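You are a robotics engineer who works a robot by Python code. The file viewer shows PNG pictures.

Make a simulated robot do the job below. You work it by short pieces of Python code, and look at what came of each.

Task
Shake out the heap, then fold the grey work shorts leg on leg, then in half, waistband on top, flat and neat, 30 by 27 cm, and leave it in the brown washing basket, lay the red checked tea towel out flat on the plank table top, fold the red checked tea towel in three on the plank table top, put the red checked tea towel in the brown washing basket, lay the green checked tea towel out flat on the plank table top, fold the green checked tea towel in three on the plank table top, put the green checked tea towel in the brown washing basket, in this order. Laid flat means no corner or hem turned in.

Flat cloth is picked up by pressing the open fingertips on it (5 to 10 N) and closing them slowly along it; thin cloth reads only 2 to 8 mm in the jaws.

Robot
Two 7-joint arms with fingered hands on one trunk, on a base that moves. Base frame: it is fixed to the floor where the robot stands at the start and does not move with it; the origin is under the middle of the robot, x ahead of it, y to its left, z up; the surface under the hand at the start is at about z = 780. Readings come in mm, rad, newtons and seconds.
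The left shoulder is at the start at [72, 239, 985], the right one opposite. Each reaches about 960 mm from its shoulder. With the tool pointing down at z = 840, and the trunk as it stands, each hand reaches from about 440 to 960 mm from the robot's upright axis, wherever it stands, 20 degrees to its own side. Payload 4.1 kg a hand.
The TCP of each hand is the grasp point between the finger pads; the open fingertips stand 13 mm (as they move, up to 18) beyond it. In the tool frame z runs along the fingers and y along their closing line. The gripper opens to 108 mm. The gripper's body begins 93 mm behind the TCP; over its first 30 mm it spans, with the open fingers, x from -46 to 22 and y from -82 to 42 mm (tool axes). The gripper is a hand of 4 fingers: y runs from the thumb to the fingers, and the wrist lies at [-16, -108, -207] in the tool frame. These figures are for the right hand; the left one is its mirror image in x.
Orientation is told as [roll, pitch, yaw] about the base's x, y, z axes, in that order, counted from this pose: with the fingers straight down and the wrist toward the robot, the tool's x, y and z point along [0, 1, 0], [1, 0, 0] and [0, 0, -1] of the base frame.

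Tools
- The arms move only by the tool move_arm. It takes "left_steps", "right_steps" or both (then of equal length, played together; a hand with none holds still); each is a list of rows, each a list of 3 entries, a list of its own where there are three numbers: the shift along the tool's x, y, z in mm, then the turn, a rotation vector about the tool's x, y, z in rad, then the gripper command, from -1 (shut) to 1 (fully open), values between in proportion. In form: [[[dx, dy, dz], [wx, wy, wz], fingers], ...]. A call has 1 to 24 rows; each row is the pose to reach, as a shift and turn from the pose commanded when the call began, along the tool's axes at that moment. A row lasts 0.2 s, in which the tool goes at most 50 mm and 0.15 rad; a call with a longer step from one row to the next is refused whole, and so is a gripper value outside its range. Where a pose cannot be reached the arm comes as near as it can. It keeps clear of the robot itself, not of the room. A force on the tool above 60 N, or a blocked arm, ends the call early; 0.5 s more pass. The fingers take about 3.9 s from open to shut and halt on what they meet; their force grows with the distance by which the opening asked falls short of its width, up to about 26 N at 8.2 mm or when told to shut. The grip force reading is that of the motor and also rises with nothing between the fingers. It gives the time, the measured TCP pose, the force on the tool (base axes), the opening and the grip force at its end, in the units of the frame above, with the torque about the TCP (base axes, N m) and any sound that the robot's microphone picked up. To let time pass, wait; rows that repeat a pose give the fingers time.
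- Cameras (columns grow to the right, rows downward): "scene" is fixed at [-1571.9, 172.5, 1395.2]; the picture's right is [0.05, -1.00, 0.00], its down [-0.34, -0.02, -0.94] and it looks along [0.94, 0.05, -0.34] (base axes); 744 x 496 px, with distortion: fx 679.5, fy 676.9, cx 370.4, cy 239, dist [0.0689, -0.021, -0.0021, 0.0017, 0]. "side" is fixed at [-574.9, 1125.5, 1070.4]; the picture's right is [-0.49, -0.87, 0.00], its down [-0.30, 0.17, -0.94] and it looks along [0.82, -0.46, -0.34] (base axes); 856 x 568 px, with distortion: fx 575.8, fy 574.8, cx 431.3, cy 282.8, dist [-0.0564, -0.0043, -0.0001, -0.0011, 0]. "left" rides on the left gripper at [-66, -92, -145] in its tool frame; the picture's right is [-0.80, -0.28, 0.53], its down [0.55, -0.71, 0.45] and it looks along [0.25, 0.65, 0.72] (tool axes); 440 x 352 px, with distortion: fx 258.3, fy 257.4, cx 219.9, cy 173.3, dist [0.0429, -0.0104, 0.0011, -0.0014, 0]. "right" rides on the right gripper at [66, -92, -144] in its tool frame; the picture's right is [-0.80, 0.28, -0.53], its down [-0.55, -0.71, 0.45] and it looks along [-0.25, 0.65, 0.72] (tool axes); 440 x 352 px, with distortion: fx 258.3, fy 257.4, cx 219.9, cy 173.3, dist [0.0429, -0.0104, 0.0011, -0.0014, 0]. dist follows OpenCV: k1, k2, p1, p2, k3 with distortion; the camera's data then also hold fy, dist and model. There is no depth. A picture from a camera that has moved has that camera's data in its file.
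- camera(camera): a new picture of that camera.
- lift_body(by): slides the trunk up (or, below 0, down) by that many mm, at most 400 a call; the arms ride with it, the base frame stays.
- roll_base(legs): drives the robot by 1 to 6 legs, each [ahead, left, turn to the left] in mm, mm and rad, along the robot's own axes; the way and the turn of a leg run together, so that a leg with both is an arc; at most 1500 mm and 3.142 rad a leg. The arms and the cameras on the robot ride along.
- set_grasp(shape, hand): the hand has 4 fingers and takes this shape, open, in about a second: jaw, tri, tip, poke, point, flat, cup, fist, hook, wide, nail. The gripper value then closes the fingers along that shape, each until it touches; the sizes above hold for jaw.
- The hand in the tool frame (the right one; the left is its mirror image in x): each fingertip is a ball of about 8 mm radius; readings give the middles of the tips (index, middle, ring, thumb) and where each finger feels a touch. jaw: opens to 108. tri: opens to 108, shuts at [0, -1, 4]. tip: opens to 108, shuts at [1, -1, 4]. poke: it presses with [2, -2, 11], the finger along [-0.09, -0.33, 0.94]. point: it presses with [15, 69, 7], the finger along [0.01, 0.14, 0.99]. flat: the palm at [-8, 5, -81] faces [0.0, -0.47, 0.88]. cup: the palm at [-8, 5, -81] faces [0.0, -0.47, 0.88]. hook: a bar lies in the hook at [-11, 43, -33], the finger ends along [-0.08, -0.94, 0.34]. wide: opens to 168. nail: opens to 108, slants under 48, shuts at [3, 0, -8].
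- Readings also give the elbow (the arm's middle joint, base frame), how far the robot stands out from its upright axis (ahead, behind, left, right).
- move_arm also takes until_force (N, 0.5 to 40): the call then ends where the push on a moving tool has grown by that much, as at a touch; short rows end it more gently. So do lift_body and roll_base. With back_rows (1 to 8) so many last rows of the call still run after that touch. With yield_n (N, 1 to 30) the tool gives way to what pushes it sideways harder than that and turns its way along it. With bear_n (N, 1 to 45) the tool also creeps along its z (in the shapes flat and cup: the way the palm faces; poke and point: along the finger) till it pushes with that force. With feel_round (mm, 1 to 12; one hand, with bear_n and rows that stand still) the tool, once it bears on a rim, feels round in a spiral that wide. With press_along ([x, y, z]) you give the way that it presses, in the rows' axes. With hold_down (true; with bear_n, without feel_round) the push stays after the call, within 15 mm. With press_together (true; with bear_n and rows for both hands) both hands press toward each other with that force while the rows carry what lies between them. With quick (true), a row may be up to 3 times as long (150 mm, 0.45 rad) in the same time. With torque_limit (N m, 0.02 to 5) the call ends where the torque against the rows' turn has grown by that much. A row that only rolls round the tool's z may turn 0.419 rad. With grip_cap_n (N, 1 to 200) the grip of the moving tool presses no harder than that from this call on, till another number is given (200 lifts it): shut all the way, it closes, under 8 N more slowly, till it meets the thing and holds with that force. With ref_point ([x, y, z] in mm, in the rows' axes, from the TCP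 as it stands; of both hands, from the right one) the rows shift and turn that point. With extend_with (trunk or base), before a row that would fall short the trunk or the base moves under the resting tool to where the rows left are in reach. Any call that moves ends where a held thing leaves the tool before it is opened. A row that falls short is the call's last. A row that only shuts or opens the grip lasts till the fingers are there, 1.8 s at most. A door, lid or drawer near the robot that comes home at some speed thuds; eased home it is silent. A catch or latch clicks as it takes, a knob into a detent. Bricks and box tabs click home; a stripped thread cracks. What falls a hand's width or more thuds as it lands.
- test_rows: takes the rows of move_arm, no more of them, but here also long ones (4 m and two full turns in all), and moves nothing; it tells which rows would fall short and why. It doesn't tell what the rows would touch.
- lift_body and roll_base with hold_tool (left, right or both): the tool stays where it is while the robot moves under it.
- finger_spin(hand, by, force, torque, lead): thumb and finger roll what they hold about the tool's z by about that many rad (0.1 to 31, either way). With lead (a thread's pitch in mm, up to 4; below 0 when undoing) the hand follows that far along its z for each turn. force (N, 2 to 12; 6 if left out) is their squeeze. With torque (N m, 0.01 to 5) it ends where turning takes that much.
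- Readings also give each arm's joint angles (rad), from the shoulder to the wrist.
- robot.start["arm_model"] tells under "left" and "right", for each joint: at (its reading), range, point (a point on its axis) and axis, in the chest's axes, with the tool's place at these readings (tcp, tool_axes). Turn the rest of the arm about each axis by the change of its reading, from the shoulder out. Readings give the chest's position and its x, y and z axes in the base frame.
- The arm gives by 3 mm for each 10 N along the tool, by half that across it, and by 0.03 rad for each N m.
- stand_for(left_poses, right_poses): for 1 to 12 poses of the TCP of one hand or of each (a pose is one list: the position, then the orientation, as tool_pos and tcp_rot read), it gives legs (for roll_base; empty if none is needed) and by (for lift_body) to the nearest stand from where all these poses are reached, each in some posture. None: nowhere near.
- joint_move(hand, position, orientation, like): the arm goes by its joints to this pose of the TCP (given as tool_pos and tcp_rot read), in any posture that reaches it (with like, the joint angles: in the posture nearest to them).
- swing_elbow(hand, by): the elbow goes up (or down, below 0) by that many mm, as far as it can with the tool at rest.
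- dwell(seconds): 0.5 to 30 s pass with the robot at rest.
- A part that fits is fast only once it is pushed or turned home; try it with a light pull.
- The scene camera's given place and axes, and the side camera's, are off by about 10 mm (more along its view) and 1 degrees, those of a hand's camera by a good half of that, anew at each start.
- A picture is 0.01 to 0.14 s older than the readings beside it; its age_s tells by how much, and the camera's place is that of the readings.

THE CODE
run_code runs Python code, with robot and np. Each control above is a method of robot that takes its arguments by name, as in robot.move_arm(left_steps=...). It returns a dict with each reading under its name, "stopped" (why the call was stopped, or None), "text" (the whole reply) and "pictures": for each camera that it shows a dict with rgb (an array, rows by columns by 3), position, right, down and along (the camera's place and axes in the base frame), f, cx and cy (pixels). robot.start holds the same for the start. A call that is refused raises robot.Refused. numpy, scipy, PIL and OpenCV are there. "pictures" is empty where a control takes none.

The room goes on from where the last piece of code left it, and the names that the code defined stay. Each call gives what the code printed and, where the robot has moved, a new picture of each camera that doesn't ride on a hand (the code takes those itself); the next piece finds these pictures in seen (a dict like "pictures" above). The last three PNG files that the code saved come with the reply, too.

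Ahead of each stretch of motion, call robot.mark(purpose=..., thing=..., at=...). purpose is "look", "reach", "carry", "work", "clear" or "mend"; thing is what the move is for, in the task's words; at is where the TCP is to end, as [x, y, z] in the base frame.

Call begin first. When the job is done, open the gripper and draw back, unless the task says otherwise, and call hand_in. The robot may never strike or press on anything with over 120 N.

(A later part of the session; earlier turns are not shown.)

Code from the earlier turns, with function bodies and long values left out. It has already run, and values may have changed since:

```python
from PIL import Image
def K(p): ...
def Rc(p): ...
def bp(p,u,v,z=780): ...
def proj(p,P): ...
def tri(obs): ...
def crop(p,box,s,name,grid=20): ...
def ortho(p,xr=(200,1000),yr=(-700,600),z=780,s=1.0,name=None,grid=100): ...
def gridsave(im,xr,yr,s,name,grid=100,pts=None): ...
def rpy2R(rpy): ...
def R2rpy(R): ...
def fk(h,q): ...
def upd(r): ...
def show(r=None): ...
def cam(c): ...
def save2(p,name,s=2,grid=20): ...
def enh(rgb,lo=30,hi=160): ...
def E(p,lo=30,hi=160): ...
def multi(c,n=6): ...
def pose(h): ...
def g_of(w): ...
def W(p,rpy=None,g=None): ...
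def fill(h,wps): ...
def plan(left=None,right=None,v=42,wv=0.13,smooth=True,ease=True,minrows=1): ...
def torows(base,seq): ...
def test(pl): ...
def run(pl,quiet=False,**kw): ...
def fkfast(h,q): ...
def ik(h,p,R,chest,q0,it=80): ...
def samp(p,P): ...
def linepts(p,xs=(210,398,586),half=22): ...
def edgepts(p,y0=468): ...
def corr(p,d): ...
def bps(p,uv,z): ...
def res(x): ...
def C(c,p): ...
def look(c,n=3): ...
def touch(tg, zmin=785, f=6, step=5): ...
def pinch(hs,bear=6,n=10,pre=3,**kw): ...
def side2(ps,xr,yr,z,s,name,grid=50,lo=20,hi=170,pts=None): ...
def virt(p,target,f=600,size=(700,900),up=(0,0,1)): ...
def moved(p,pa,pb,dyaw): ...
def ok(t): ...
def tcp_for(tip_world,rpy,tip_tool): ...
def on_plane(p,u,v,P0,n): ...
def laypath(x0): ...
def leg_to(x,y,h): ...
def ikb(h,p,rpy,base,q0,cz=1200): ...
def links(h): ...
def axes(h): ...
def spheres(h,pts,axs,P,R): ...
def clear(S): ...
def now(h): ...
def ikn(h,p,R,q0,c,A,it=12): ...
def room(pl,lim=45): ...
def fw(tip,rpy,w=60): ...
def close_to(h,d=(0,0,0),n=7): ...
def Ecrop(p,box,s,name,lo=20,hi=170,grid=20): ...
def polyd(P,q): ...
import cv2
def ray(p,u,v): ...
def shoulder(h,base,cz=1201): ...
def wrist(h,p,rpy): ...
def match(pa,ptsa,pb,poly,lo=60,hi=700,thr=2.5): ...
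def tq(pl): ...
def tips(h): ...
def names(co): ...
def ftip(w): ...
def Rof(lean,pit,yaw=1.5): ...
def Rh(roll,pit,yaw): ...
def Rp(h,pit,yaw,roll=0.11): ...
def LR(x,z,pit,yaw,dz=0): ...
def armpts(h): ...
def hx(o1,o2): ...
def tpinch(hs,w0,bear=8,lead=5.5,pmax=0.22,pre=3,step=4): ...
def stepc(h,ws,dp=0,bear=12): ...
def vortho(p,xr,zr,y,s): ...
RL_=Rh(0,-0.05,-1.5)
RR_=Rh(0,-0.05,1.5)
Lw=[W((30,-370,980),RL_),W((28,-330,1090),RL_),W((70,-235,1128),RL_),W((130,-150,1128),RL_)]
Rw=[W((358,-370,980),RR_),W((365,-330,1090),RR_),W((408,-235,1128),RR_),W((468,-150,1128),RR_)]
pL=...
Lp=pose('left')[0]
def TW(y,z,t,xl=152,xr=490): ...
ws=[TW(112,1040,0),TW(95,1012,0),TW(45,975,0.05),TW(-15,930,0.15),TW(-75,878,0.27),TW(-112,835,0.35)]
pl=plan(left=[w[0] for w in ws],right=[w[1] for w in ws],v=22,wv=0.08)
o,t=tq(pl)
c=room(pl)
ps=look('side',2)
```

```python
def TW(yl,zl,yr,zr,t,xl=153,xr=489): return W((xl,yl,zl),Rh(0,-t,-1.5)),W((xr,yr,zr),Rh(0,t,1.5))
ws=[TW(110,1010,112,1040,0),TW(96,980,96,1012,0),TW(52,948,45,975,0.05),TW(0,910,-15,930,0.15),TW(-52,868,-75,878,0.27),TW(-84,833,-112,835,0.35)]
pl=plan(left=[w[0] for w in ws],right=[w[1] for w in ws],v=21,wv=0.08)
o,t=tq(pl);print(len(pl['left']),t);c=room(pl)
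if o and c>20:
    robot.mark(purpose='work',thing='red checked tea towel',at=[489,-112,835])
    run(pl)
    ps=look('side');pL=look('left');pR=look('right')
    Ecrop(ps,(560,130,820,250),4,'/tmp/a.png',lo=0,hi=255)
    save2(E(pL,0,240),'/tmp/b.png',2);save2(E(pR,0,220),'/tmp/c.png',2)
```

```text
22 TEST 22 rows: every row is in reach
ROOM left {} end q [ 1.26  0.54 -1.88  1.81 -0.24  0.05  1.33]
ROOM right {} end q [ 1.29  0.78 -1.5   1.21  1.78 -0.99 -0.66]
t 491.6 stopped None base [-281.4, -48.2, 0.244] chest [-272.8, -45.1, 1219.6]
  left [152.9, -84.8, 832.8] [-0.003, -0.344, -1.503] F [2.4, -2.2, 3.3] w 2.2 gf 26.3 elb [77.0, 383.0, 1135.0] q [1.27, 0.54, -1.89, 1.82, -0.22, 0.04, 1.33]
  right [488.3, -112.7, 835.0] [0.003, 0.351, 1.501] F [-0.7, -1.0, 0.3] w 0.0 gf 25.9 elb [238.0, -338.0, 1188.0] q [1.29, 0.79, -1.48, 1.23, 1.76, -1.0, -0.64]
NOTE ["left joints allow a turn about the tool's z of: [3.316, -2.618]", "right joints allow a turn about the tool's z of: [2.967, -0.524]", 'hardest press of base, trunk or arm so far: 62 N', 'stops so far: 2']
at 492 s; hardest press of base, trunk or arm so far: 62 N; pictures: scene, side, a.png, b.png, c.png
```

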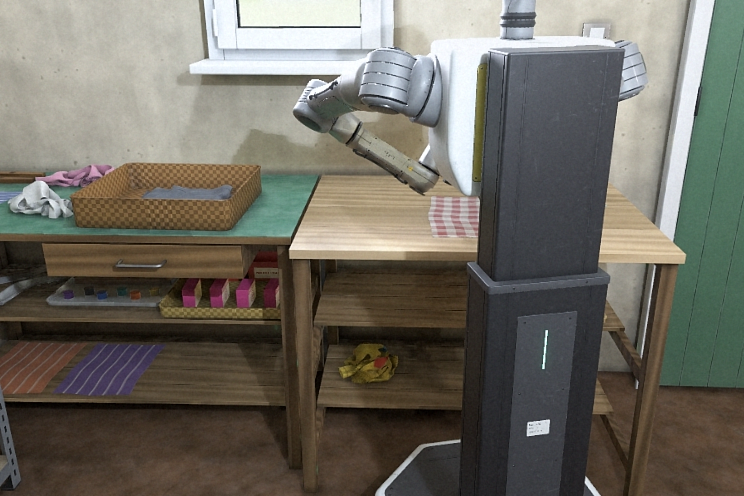

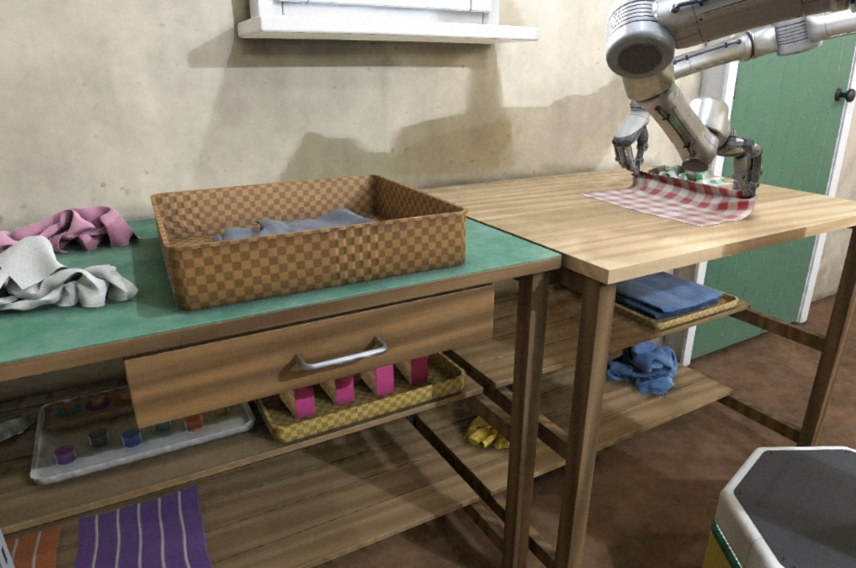

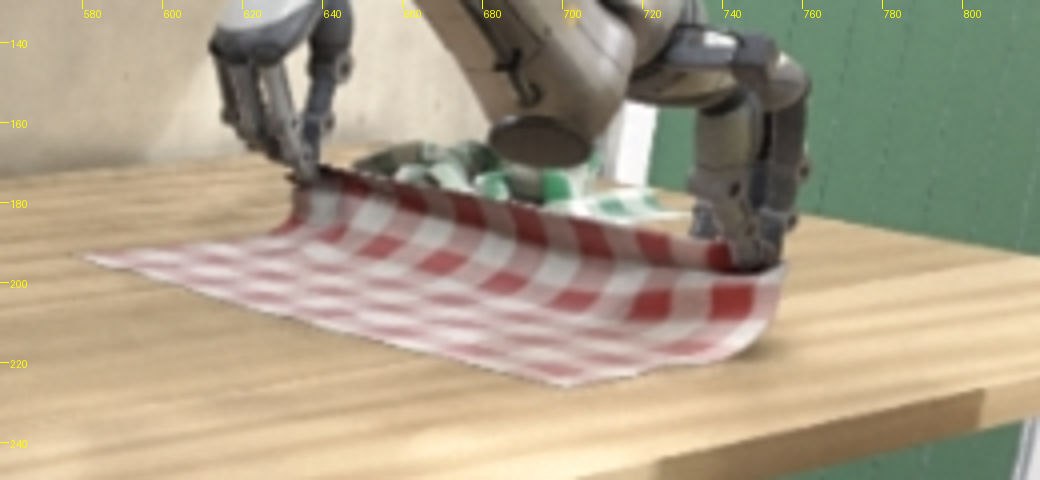

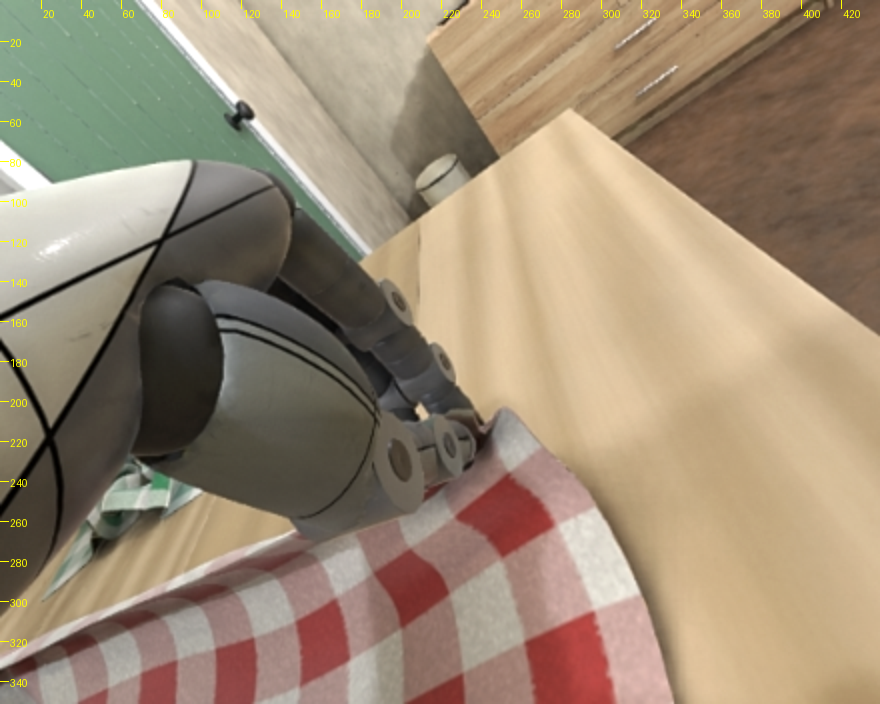

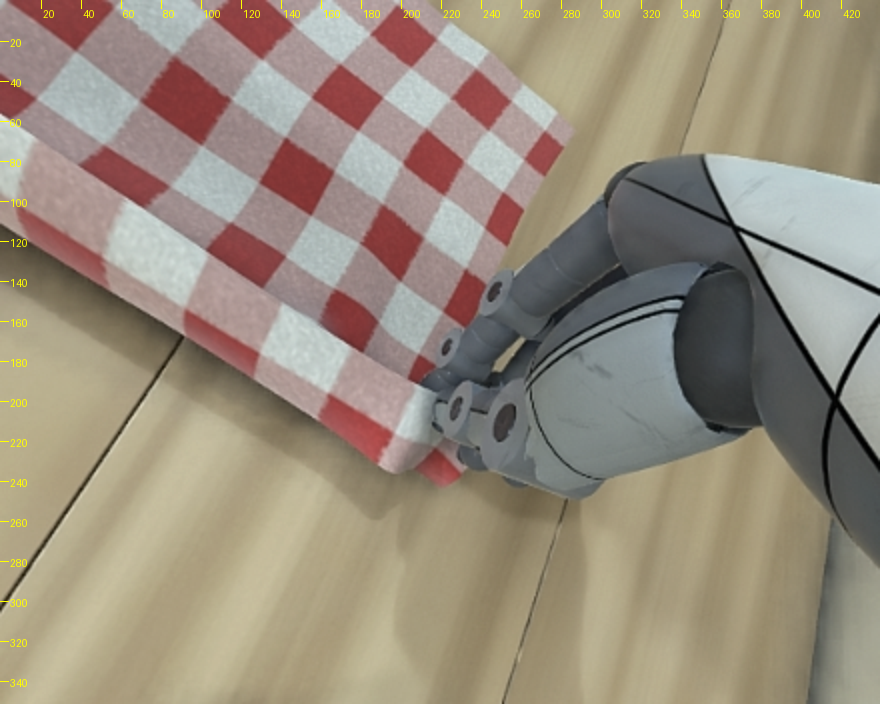

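```python
a,b=TW(-106,829,-136,829,0.38);g=g_of(36)
pl=plan(left=[a],right=[b],v=9)
for h,w in (('left',a),('right',b)):
    pl[h]+= [(w[0],w[1],g)]*4+[(w[0]+[0,-2,12],w[1],g),(w[0]+[0,-2,35],w[1],g),(w[0]+[0,0,60],w[1],g)]
robot.mark(purpose='clear',thing='red checked tea towel',at=[489,-136,889])
run(pl)
ps=look('side');pL=look('left');pR=look('right')
Ecrop(ps,(560,130,820,250),4,'/tmp/a.png',lo=0,hi=255)
save2(E(pL,0,240),'/tmp/b.png',2);save2(E(pR,0,220),'/tmp/c.png',2)
```

```text
t 495.2 stopped None base [-281.4, -48.2, 0.246] chest [-272.5, -45.4, 1220.2]
  left [153.4, -105.6, 888.9] [-0.002, -0.384, -1.496] F [1.6, -1.3, 0.9] w 36.9 gf 0.1 elb [87.0, 379.0, 1168.0] q [1.35, 0.55, -1.86, 1.9, -0.18, -0.01, 1.37]
  right [489.9, -136.1, 888.9] [-0.002, 0.379, 1.499] F [0.6, -3.7, 1.1] w 35.4 gf 0.0 elb [235.0, -360.0, 1223.0] q [1.35, 0.88, -1.48, 1.32, 1.78, -1.07, -0.62]
NOTE ["left joints allow a turn about the tool's z of: [3.491, -2.618]", "right joints allow a turn about the tool's z of: [3.316, -0.698]", 'hardest press of base, trunk or arm so far: 62 N', 'stops so far: 2']
at 495 s; hardest press of base, trunk or arm so far: 62 N; pictures: scene, side, a.png, b.png, c.png
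```

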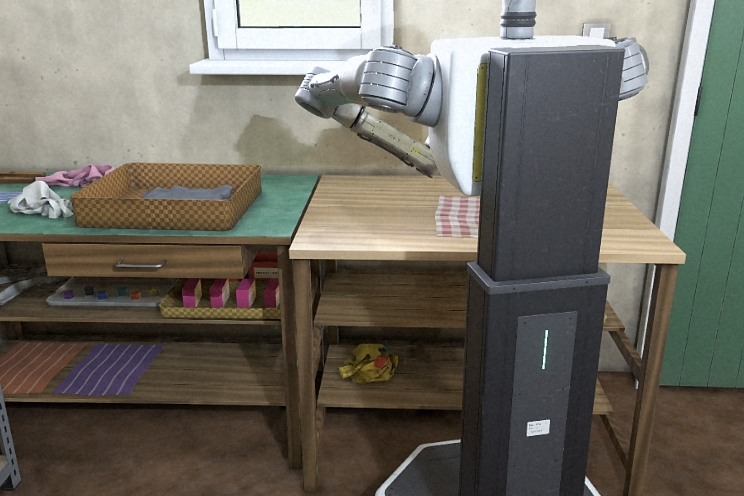

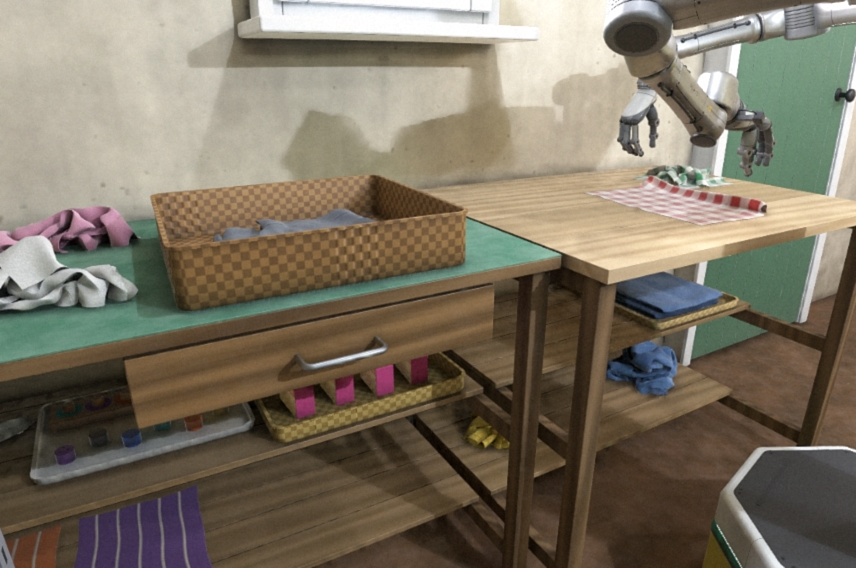

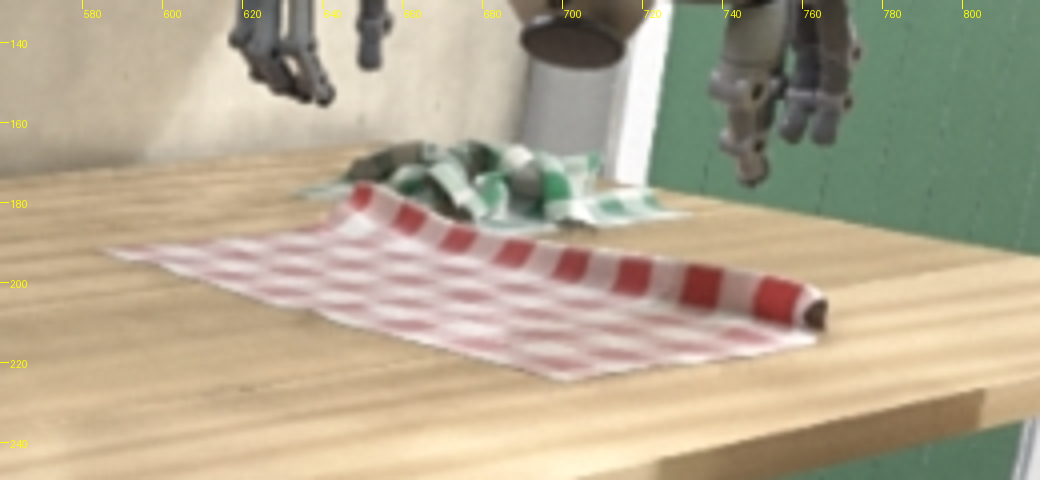

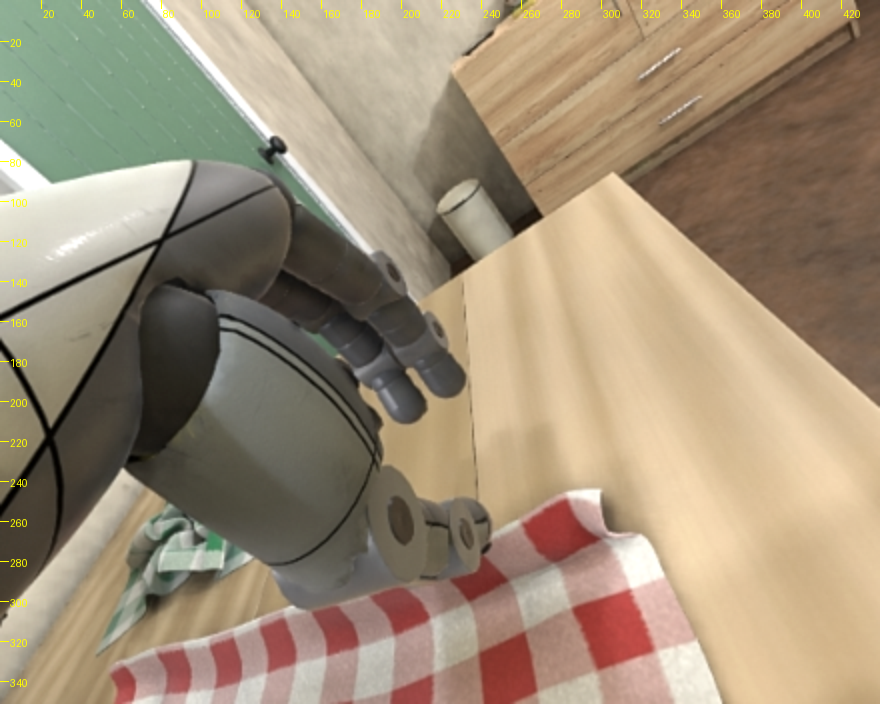

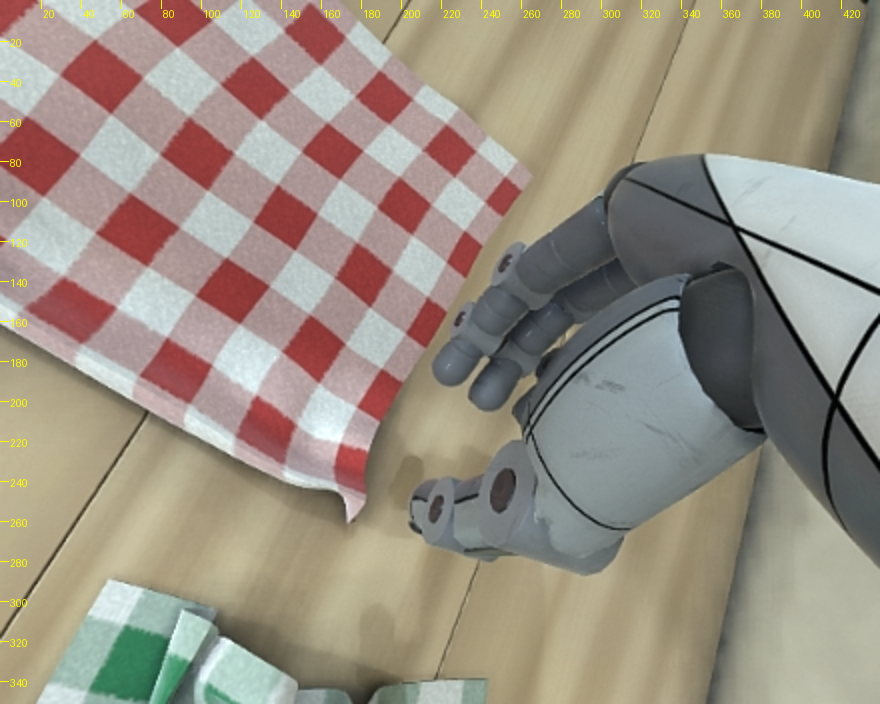

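```python
side2([pL,pR],(90,560),(-200,150),784,2,'/tmp/a.png',lo=0,hi=230)
Ecrop(ps,(735,185,785,225),16,'/tmp/b.png',lo=0,hi=255,grid=10)
print(bp(ps,701,224,783).round(),bp(ps,586,192,783).round(),bp(pR,266,89,783).round())
```

```text
[152.  71. 783.] [524.  40. 783.] [513.  59. 783.]
at 495 s; hardest press of base, trunk or arm so far: 62 N; pictures: t.png, a.png, b.png
```

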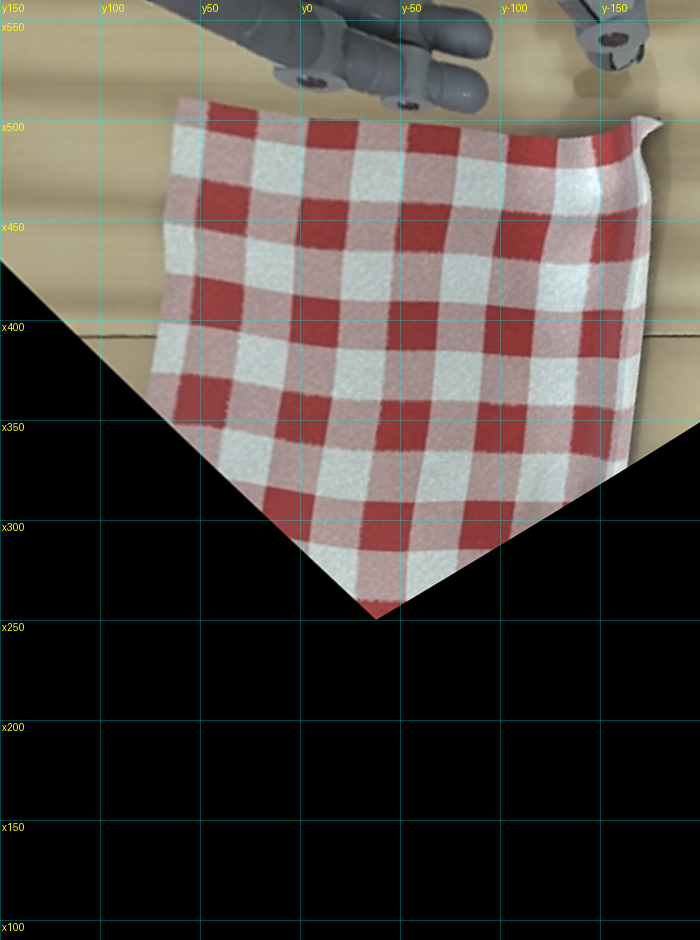

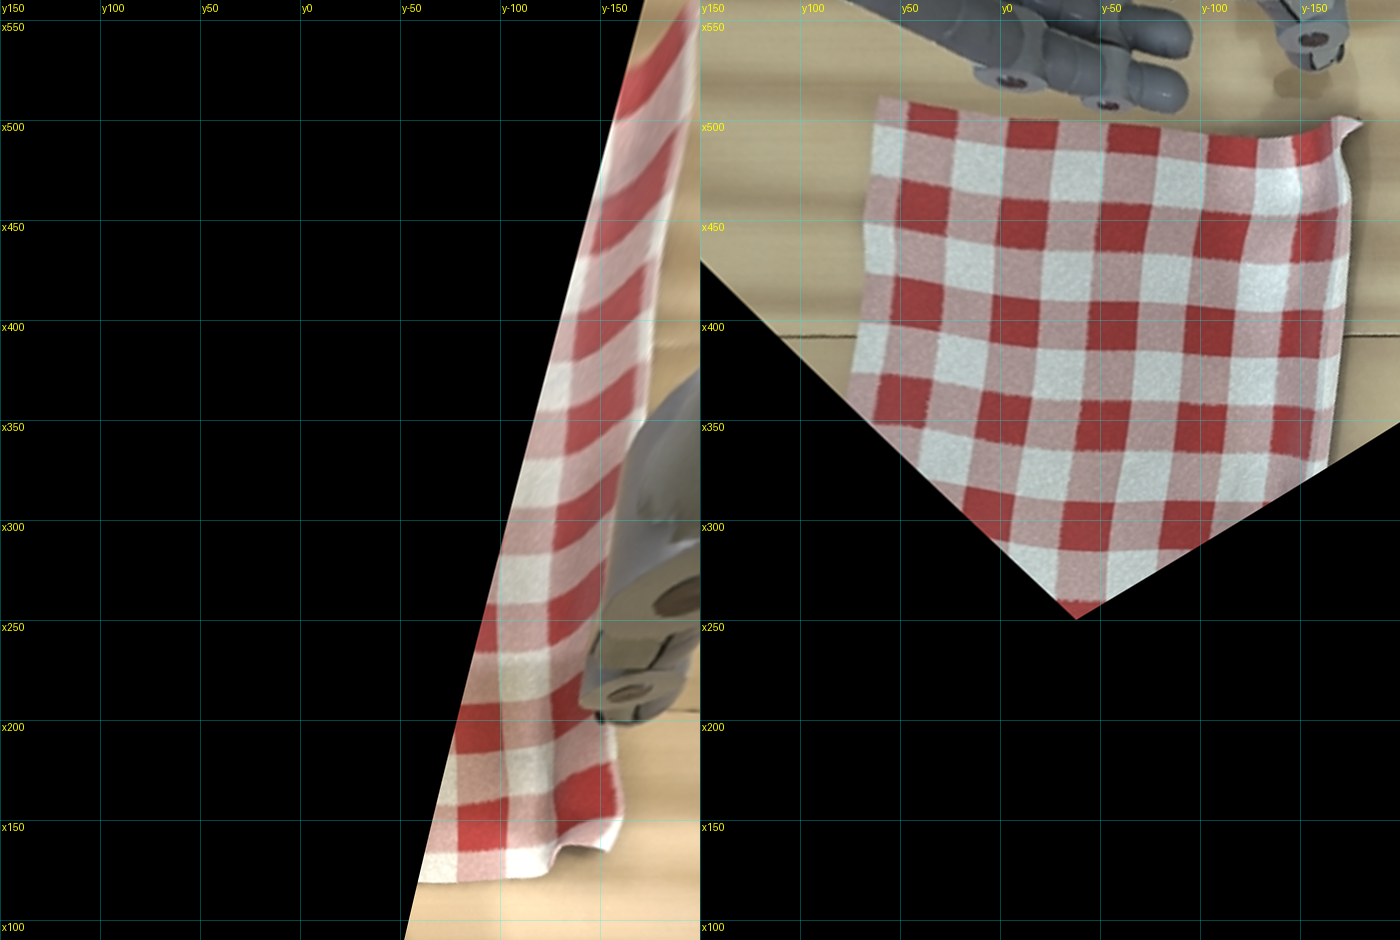

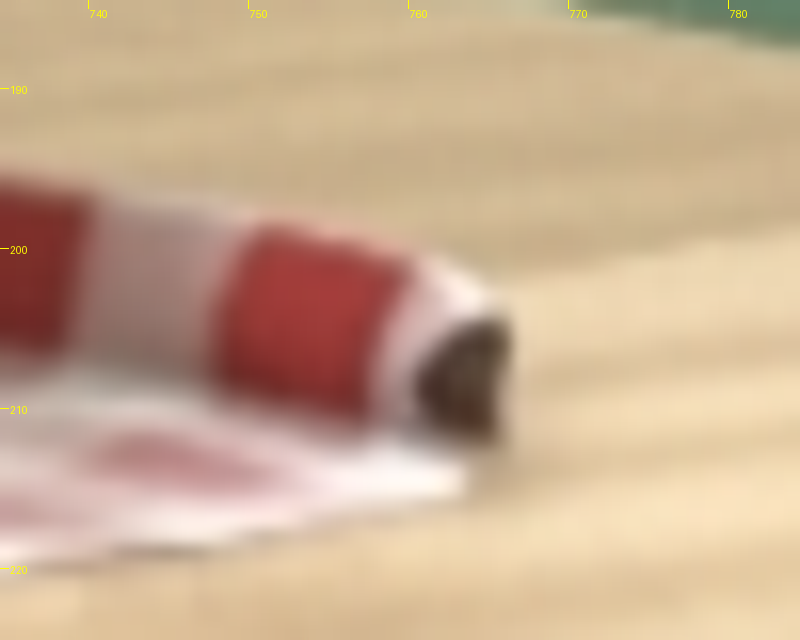

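```python
RL_=Rh(0,-0.15,-1.5);RR_=Rh(0,0.1,1.5);g=g_of(36)
pl=plan(left=[W((155,-20,880),RL_,g),W((158,44,812),RL_,g)],right=[W((484,-45,880),RR_,g),W((478,24,812),RR_,g)],v=30)
o,t=tq(pl);print(t);c=room(pl)
if o and c>20:
    robot.mark(purpose='mend',thing='red checked tea towel',at=[478,24,796])
    run(pl,quiet=True)
    touch({'left':None,'right':None},zmin=790,f=6,step=4)
    pl={}
    for h,d in (('left',(-1,72,0)),('right',(3,94,0))):
        p,R=pose(h);pl[h]=[(p,R,g)]*2+[(p+np.array(d)*k/9,R,g) for k in range(1,10)]
    robot.mark(purpose='mend',thing='red checked tea towel',at=[481,118,796])
    run(pl,bear_n=6)
    ps=look('side');pL=look('left');pR=look('right')
    Ecrop(ps,(540,130,800,250),4,'/tmp/a.png',lo=0,hi=255)
    save2(E(pL,0,240),'/tmp/b.png',2)
```

```text
TEST 8 rows: every row is in reach
ROOM left {} end q [ 1.39  0.72 -2.08  1.86 -0.22  0.13  1.3 ]
ROOM right {} end q [ 1.24  0.6  -1.39  1.11  1.81 -0.83 -0.67]
NOTE ["left joints allow a turn about the tool's z of: [3.665, -2.618]", "right joints allow a turn about the tool's z of: [0.175, -0.349]", 'hardest press of base, trunk or arm so far: 62 N', 'stops so far: 2']
t 499.6 stopped stopped in row 6 (left hand): the force on the tool changed by as much as was asked; the commanded pose now lies on the row's line, as far along as the tool got base [-281.4, -48.2, 0.244] chest [-273.0, -44.3, 1217.4]
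  left [157.0, 44.3, 797.6] [0.003, -0.148, -1.499] F [-0.3, -0.5, 2.2] w 37.1 gf 0.1 elb [58.0, 433.0, 1190.0] q [1.37, 0.71, -2.09, 1.85, -0.2, 0.11, 1.27]
  right [477.6, 23.5, 797.1] [0.002, 0.105, 1.501] F [0.4, -0.7, 0.5] w 35.5 gf 0.2 elb [239.0, -274.0, 1140.0] q [1.23, 0.59, -1.4, 1.1, 1.81, -0.82, -0.68]
NOTE ["left joints allow a turn about the tool's z of: [3.491, -2.793]", "right joints allow a turn about the tool's z of: [0.175, -0.349]", 'hardest press of base, trunk or arm so far: 62 N', 'stops so far: 2', "stopped in row 6 (left hand): the force on the tool changed by as much as was asked; the commanded pose now lies on the row's line, as far along as the tool got"]
t 502.3 stopped None base [-281.4, -48.2, 0.244] chest [-275.6, -44.6, 1217.6]
  left [156.2, 115.2, 797.8] [0.007, -0.147, -1.501] F [1.4, -4.3, 10.8] w 36.9 gf 0.0 elb [20.0, 477.0, 1197.0] q [1.34, 0.86, -2.08, 1.83, -0.23, 0.23, 1.19]
  right [481.1, 118.2, 796.5] [0.0, 0.094, 1.501] F [0.7, -3.7, 8.9] w 35.2 gf 0.2 elb [224.0, -163.0, 1124.0] q [1.27, 0.3, -1.31, 0.73, 1.8, -0.89, -0.77]
NOTE ["left joints allow a turn about the tool's z of: [4.712, -2.793]", "right joints allow a turn about the tool's z of: [0.175, 0.0]", 'hardest press of base, trunk or arm so far: 62 N', 'stops so far: 2']
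at 502 s; hardest press of base, trunk or arm so far: 62 N; pictures: scene, side, a.png, b.png
```

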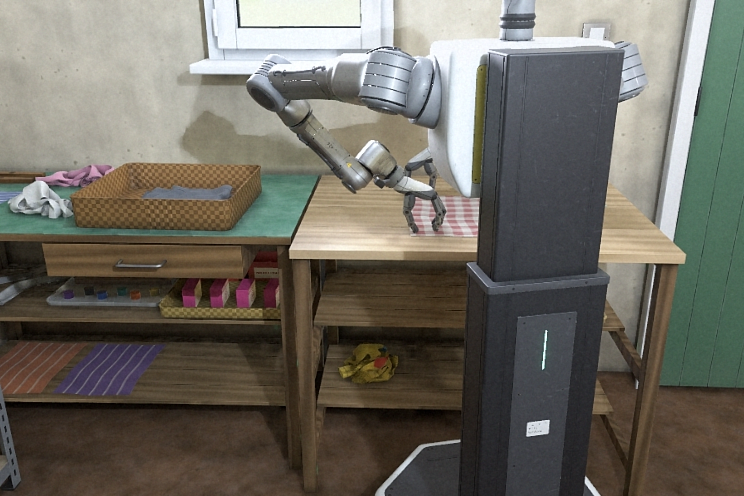

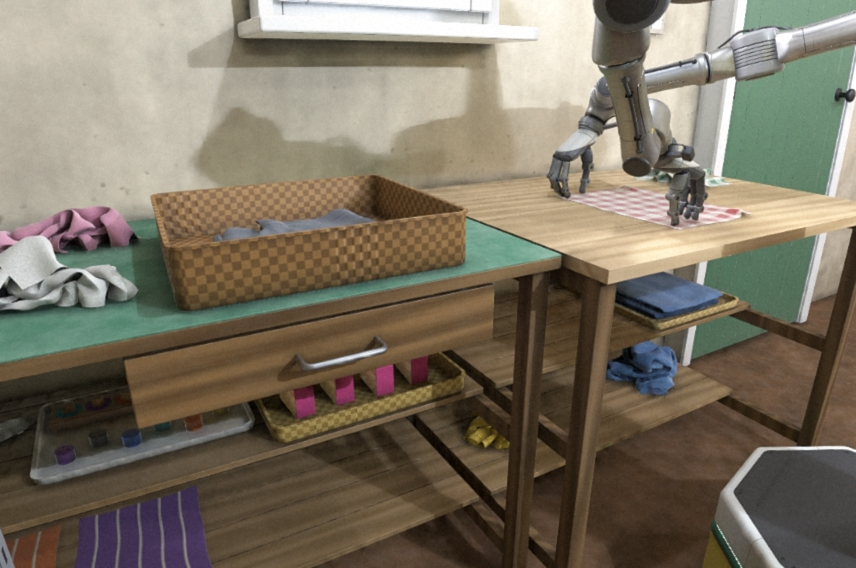

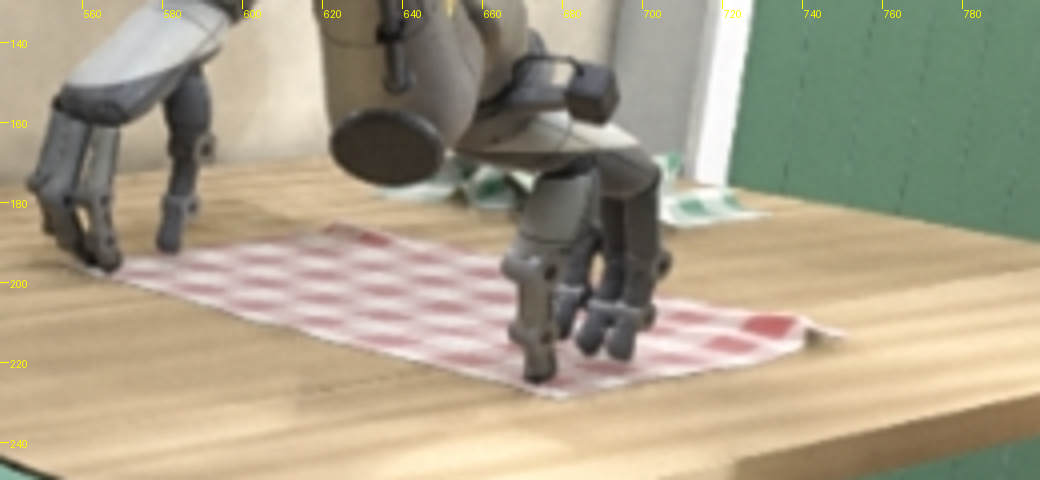

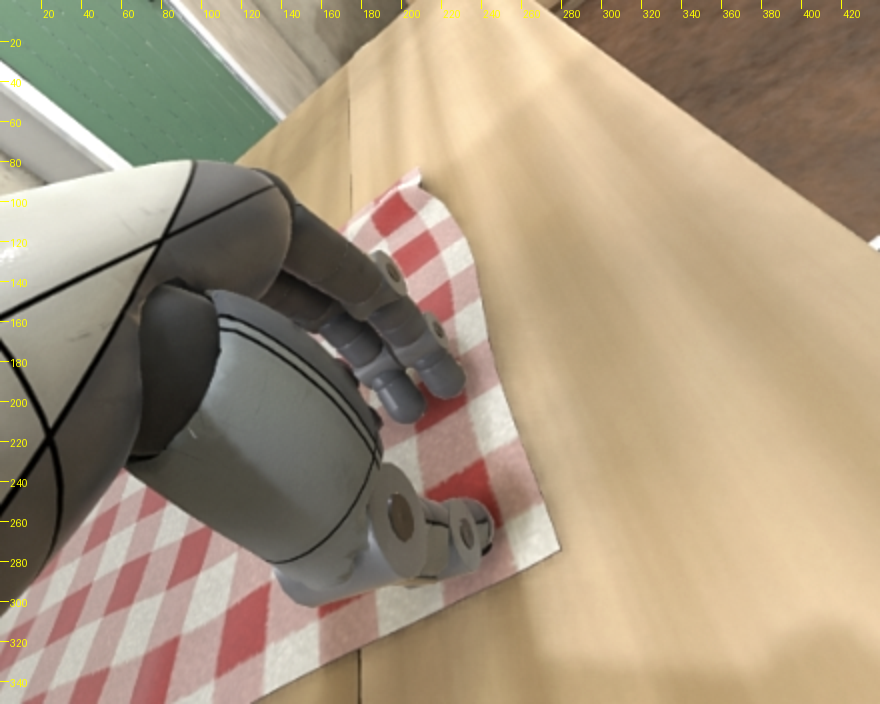

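```python
g=g_of(40)
robot.mark(purpose='clear',thing='red checked tea towel',at=[470,110,900])
pl=plan(left=[W((157,117,830)),W((200,150,930),(0,-0.05,-0.9),g)],right=[W((481,118,830)),W((430,60,930),(0,0,0.9),g)],v=36)
o,t=tq(pl);print(t);c=room(pl)
if o and c>20:
    run(pl,quiet=True)
    robot.mark(purpose='reach',thing='red checked tea towel',at=[300,-103,960])
    upd(robot.roll_base(legs=[leg_to(-300,16,0.0)]));show()
    pL=look('left');pR=look('right');ps=look('side')
    side2([pL,pR],(90,560),(-170,200),784,2,'/tmp/a.png',lo=0,hi=230)
    Ecrop(ps,(540,160,770,240),5,'/tmp/b.png',lo=0,hi=255)
```

```text
TEST 7 rows: every row is in reach
ROOM left {} end q [ 1.75  1.   -2.27  2.14 -0.   -0.18  1.62]
ROOM right {} end q [ 1.4   0.83 -1.59  1.72  1.03 -0.69  0.83]
NOTE ["left joints allow a turn about the tool's z of: [6.283, -2.269]", "right joints allow a turn about the tool's z of: [2.793, -1.745]", 'hardest press of base, trunk or arm so far: 62 N', 'stops so far: 2']
t 506.4 stopped None base [-297.5, 18.9, 0.008] chest [-292.8, 18.1, 1217.9]
  left [213.9, 92.9, 925.5] [-0.007, -0.054, -1.145] F [1.0, -1.9, 1.3] w 38.6 gf 0.1 elb [98.0, 463.0, 1339.0] q [1.73, 1.0, -2.26, 2.15, 0.01, -0.19, 1.59]
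  right [414.2, -49.8, 926.5] [-0.002, 0.004, 0.653] F [0.4, -1.2, -0.7] w 38.0 gf 0.1 elb [132.0, -395.0, 1211.0] q [1.34, 0.83, -1.52, 1.74, 1.0, -0.75, 0.81]
at 506 s; hardest press of base, trunk or arm so far: 62 N; pictures: scene, side, t.png, a.png, b.png
```

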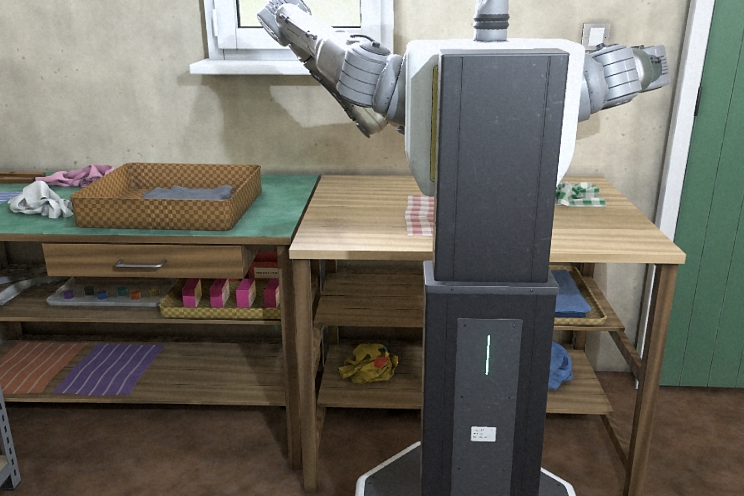

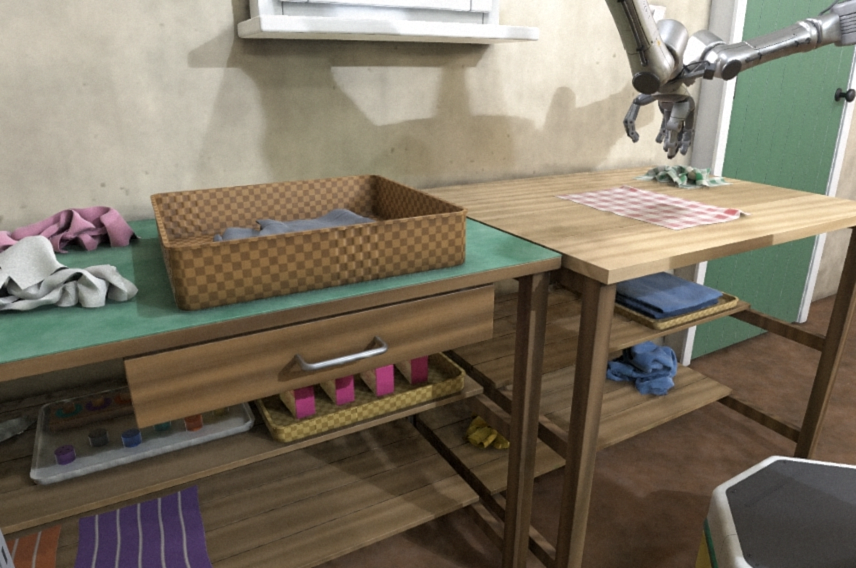

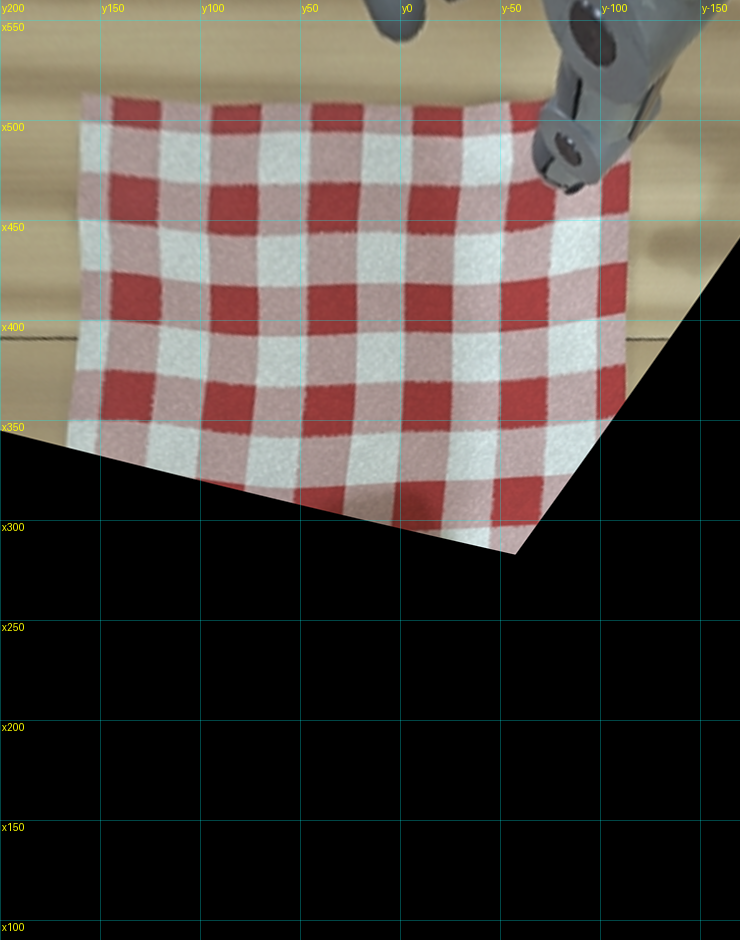

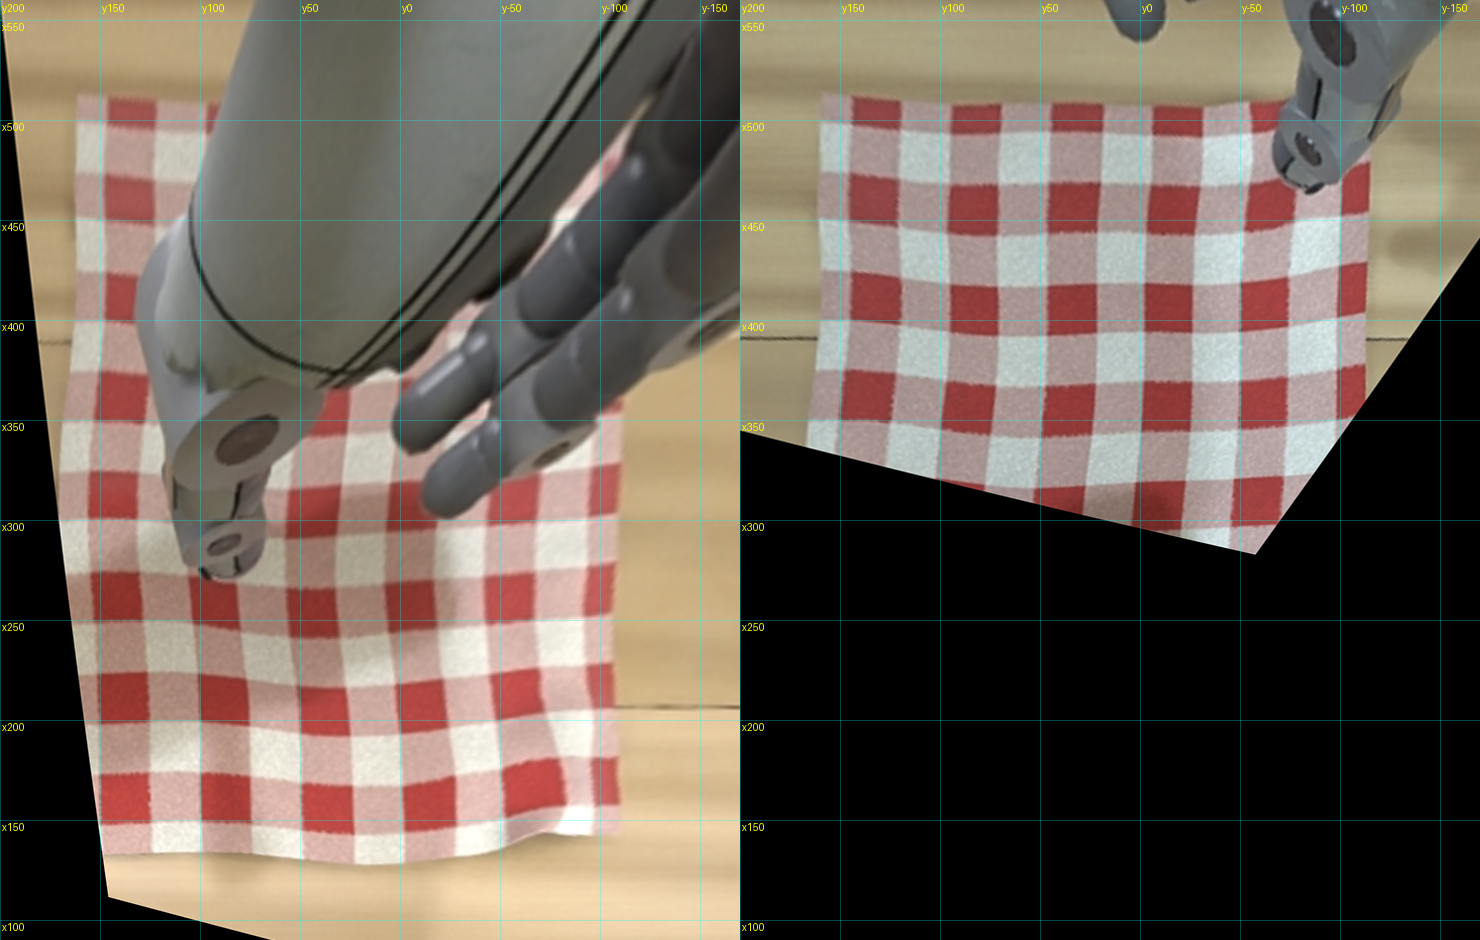

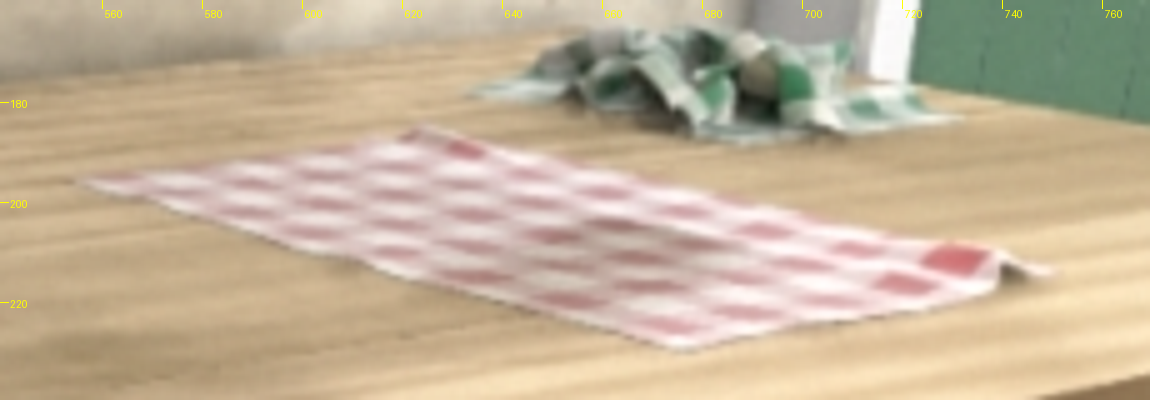

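```python
g=g_of(40);RP=Rh(0,-0.022,0)
pl=plan(left=[W((340,130,920),(0,-0.03,-0.5),g),W((460,141,860),RP,g),W((475,141,815),RP,g)],right=[W((440,-70,915),(0,0,0.35),g),W((470,-94,860),RP,g),W((475,-95,815),RP,g)],v=36)
o,t=tq(pl);print(t);c=room(pl)
if o and c>20:
    robot.mark(purpose='reach',thing='red checked tea towel',at=[475,-95,796])
    run(pl)
    pL=look('left');pR=look('right')
    side2([pL,pR],(400,540),(-140,190),784,2.2,'/tmp/a.png',lo=0,hi=230,grid=20)
    print(tips('left').round(),tips('right').round())
```

```text
TEST 12 rows: every row is in reach
ROOM left {} end q [ 1.57  0.57 -2.26  1.41  0.68 -0.55  2.  ]
ROOM right {} end q [ 1.15  0.62 -1.5   1.4   0.61 -0.95  1.42]
t 509.4 stopped None base [-297.6, 19.1, 0.008] chest [-292.2, 18.6, 1217.4]
  left [475.0, 141.8, 814.9] [-0.004, -0.023, -0.002] F [-0.4, -1.7, 2.7] w 38.7 gf 0.1 elb [165.0, 345.0, 1236.0] q [1.54, 0.6, -2.19, 1.44, 0.68, -0.6, 1.96]
  right [475.3, -94.6, 815.2] [0.003, -0.021, -0.002] F [1.3, 0.2, 0.0] w 38.0 gf 0.0 elb [133.0, -352.0, 1114.0] q [1.14, 0.64, -1.49, 1.42, 0.6, -0.96, 1.43]
NOTE ["left joints allow a turn about the tool's z of: [1.396, -1.222]", "right joints allow a turn about the tool's z of: [1.047, -0.698]", 'hardest press of base, trunk or arm so far: 62 N', 'stops so far: 2']
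[[502. 133. 811.]
 [502. 152. 812.]
 [503. 170. 816.]
 [448. 144. 811.]] [[ 503.  -85.  811.]
 [ 503. -104.  811.]
 [ 503. -122.  816.]
 [ 447.  -97.  812.]]
at 509 s; hardest press of base, trunk or arm so far: 62 N; pictures: scene, side, t.png, a.png
```

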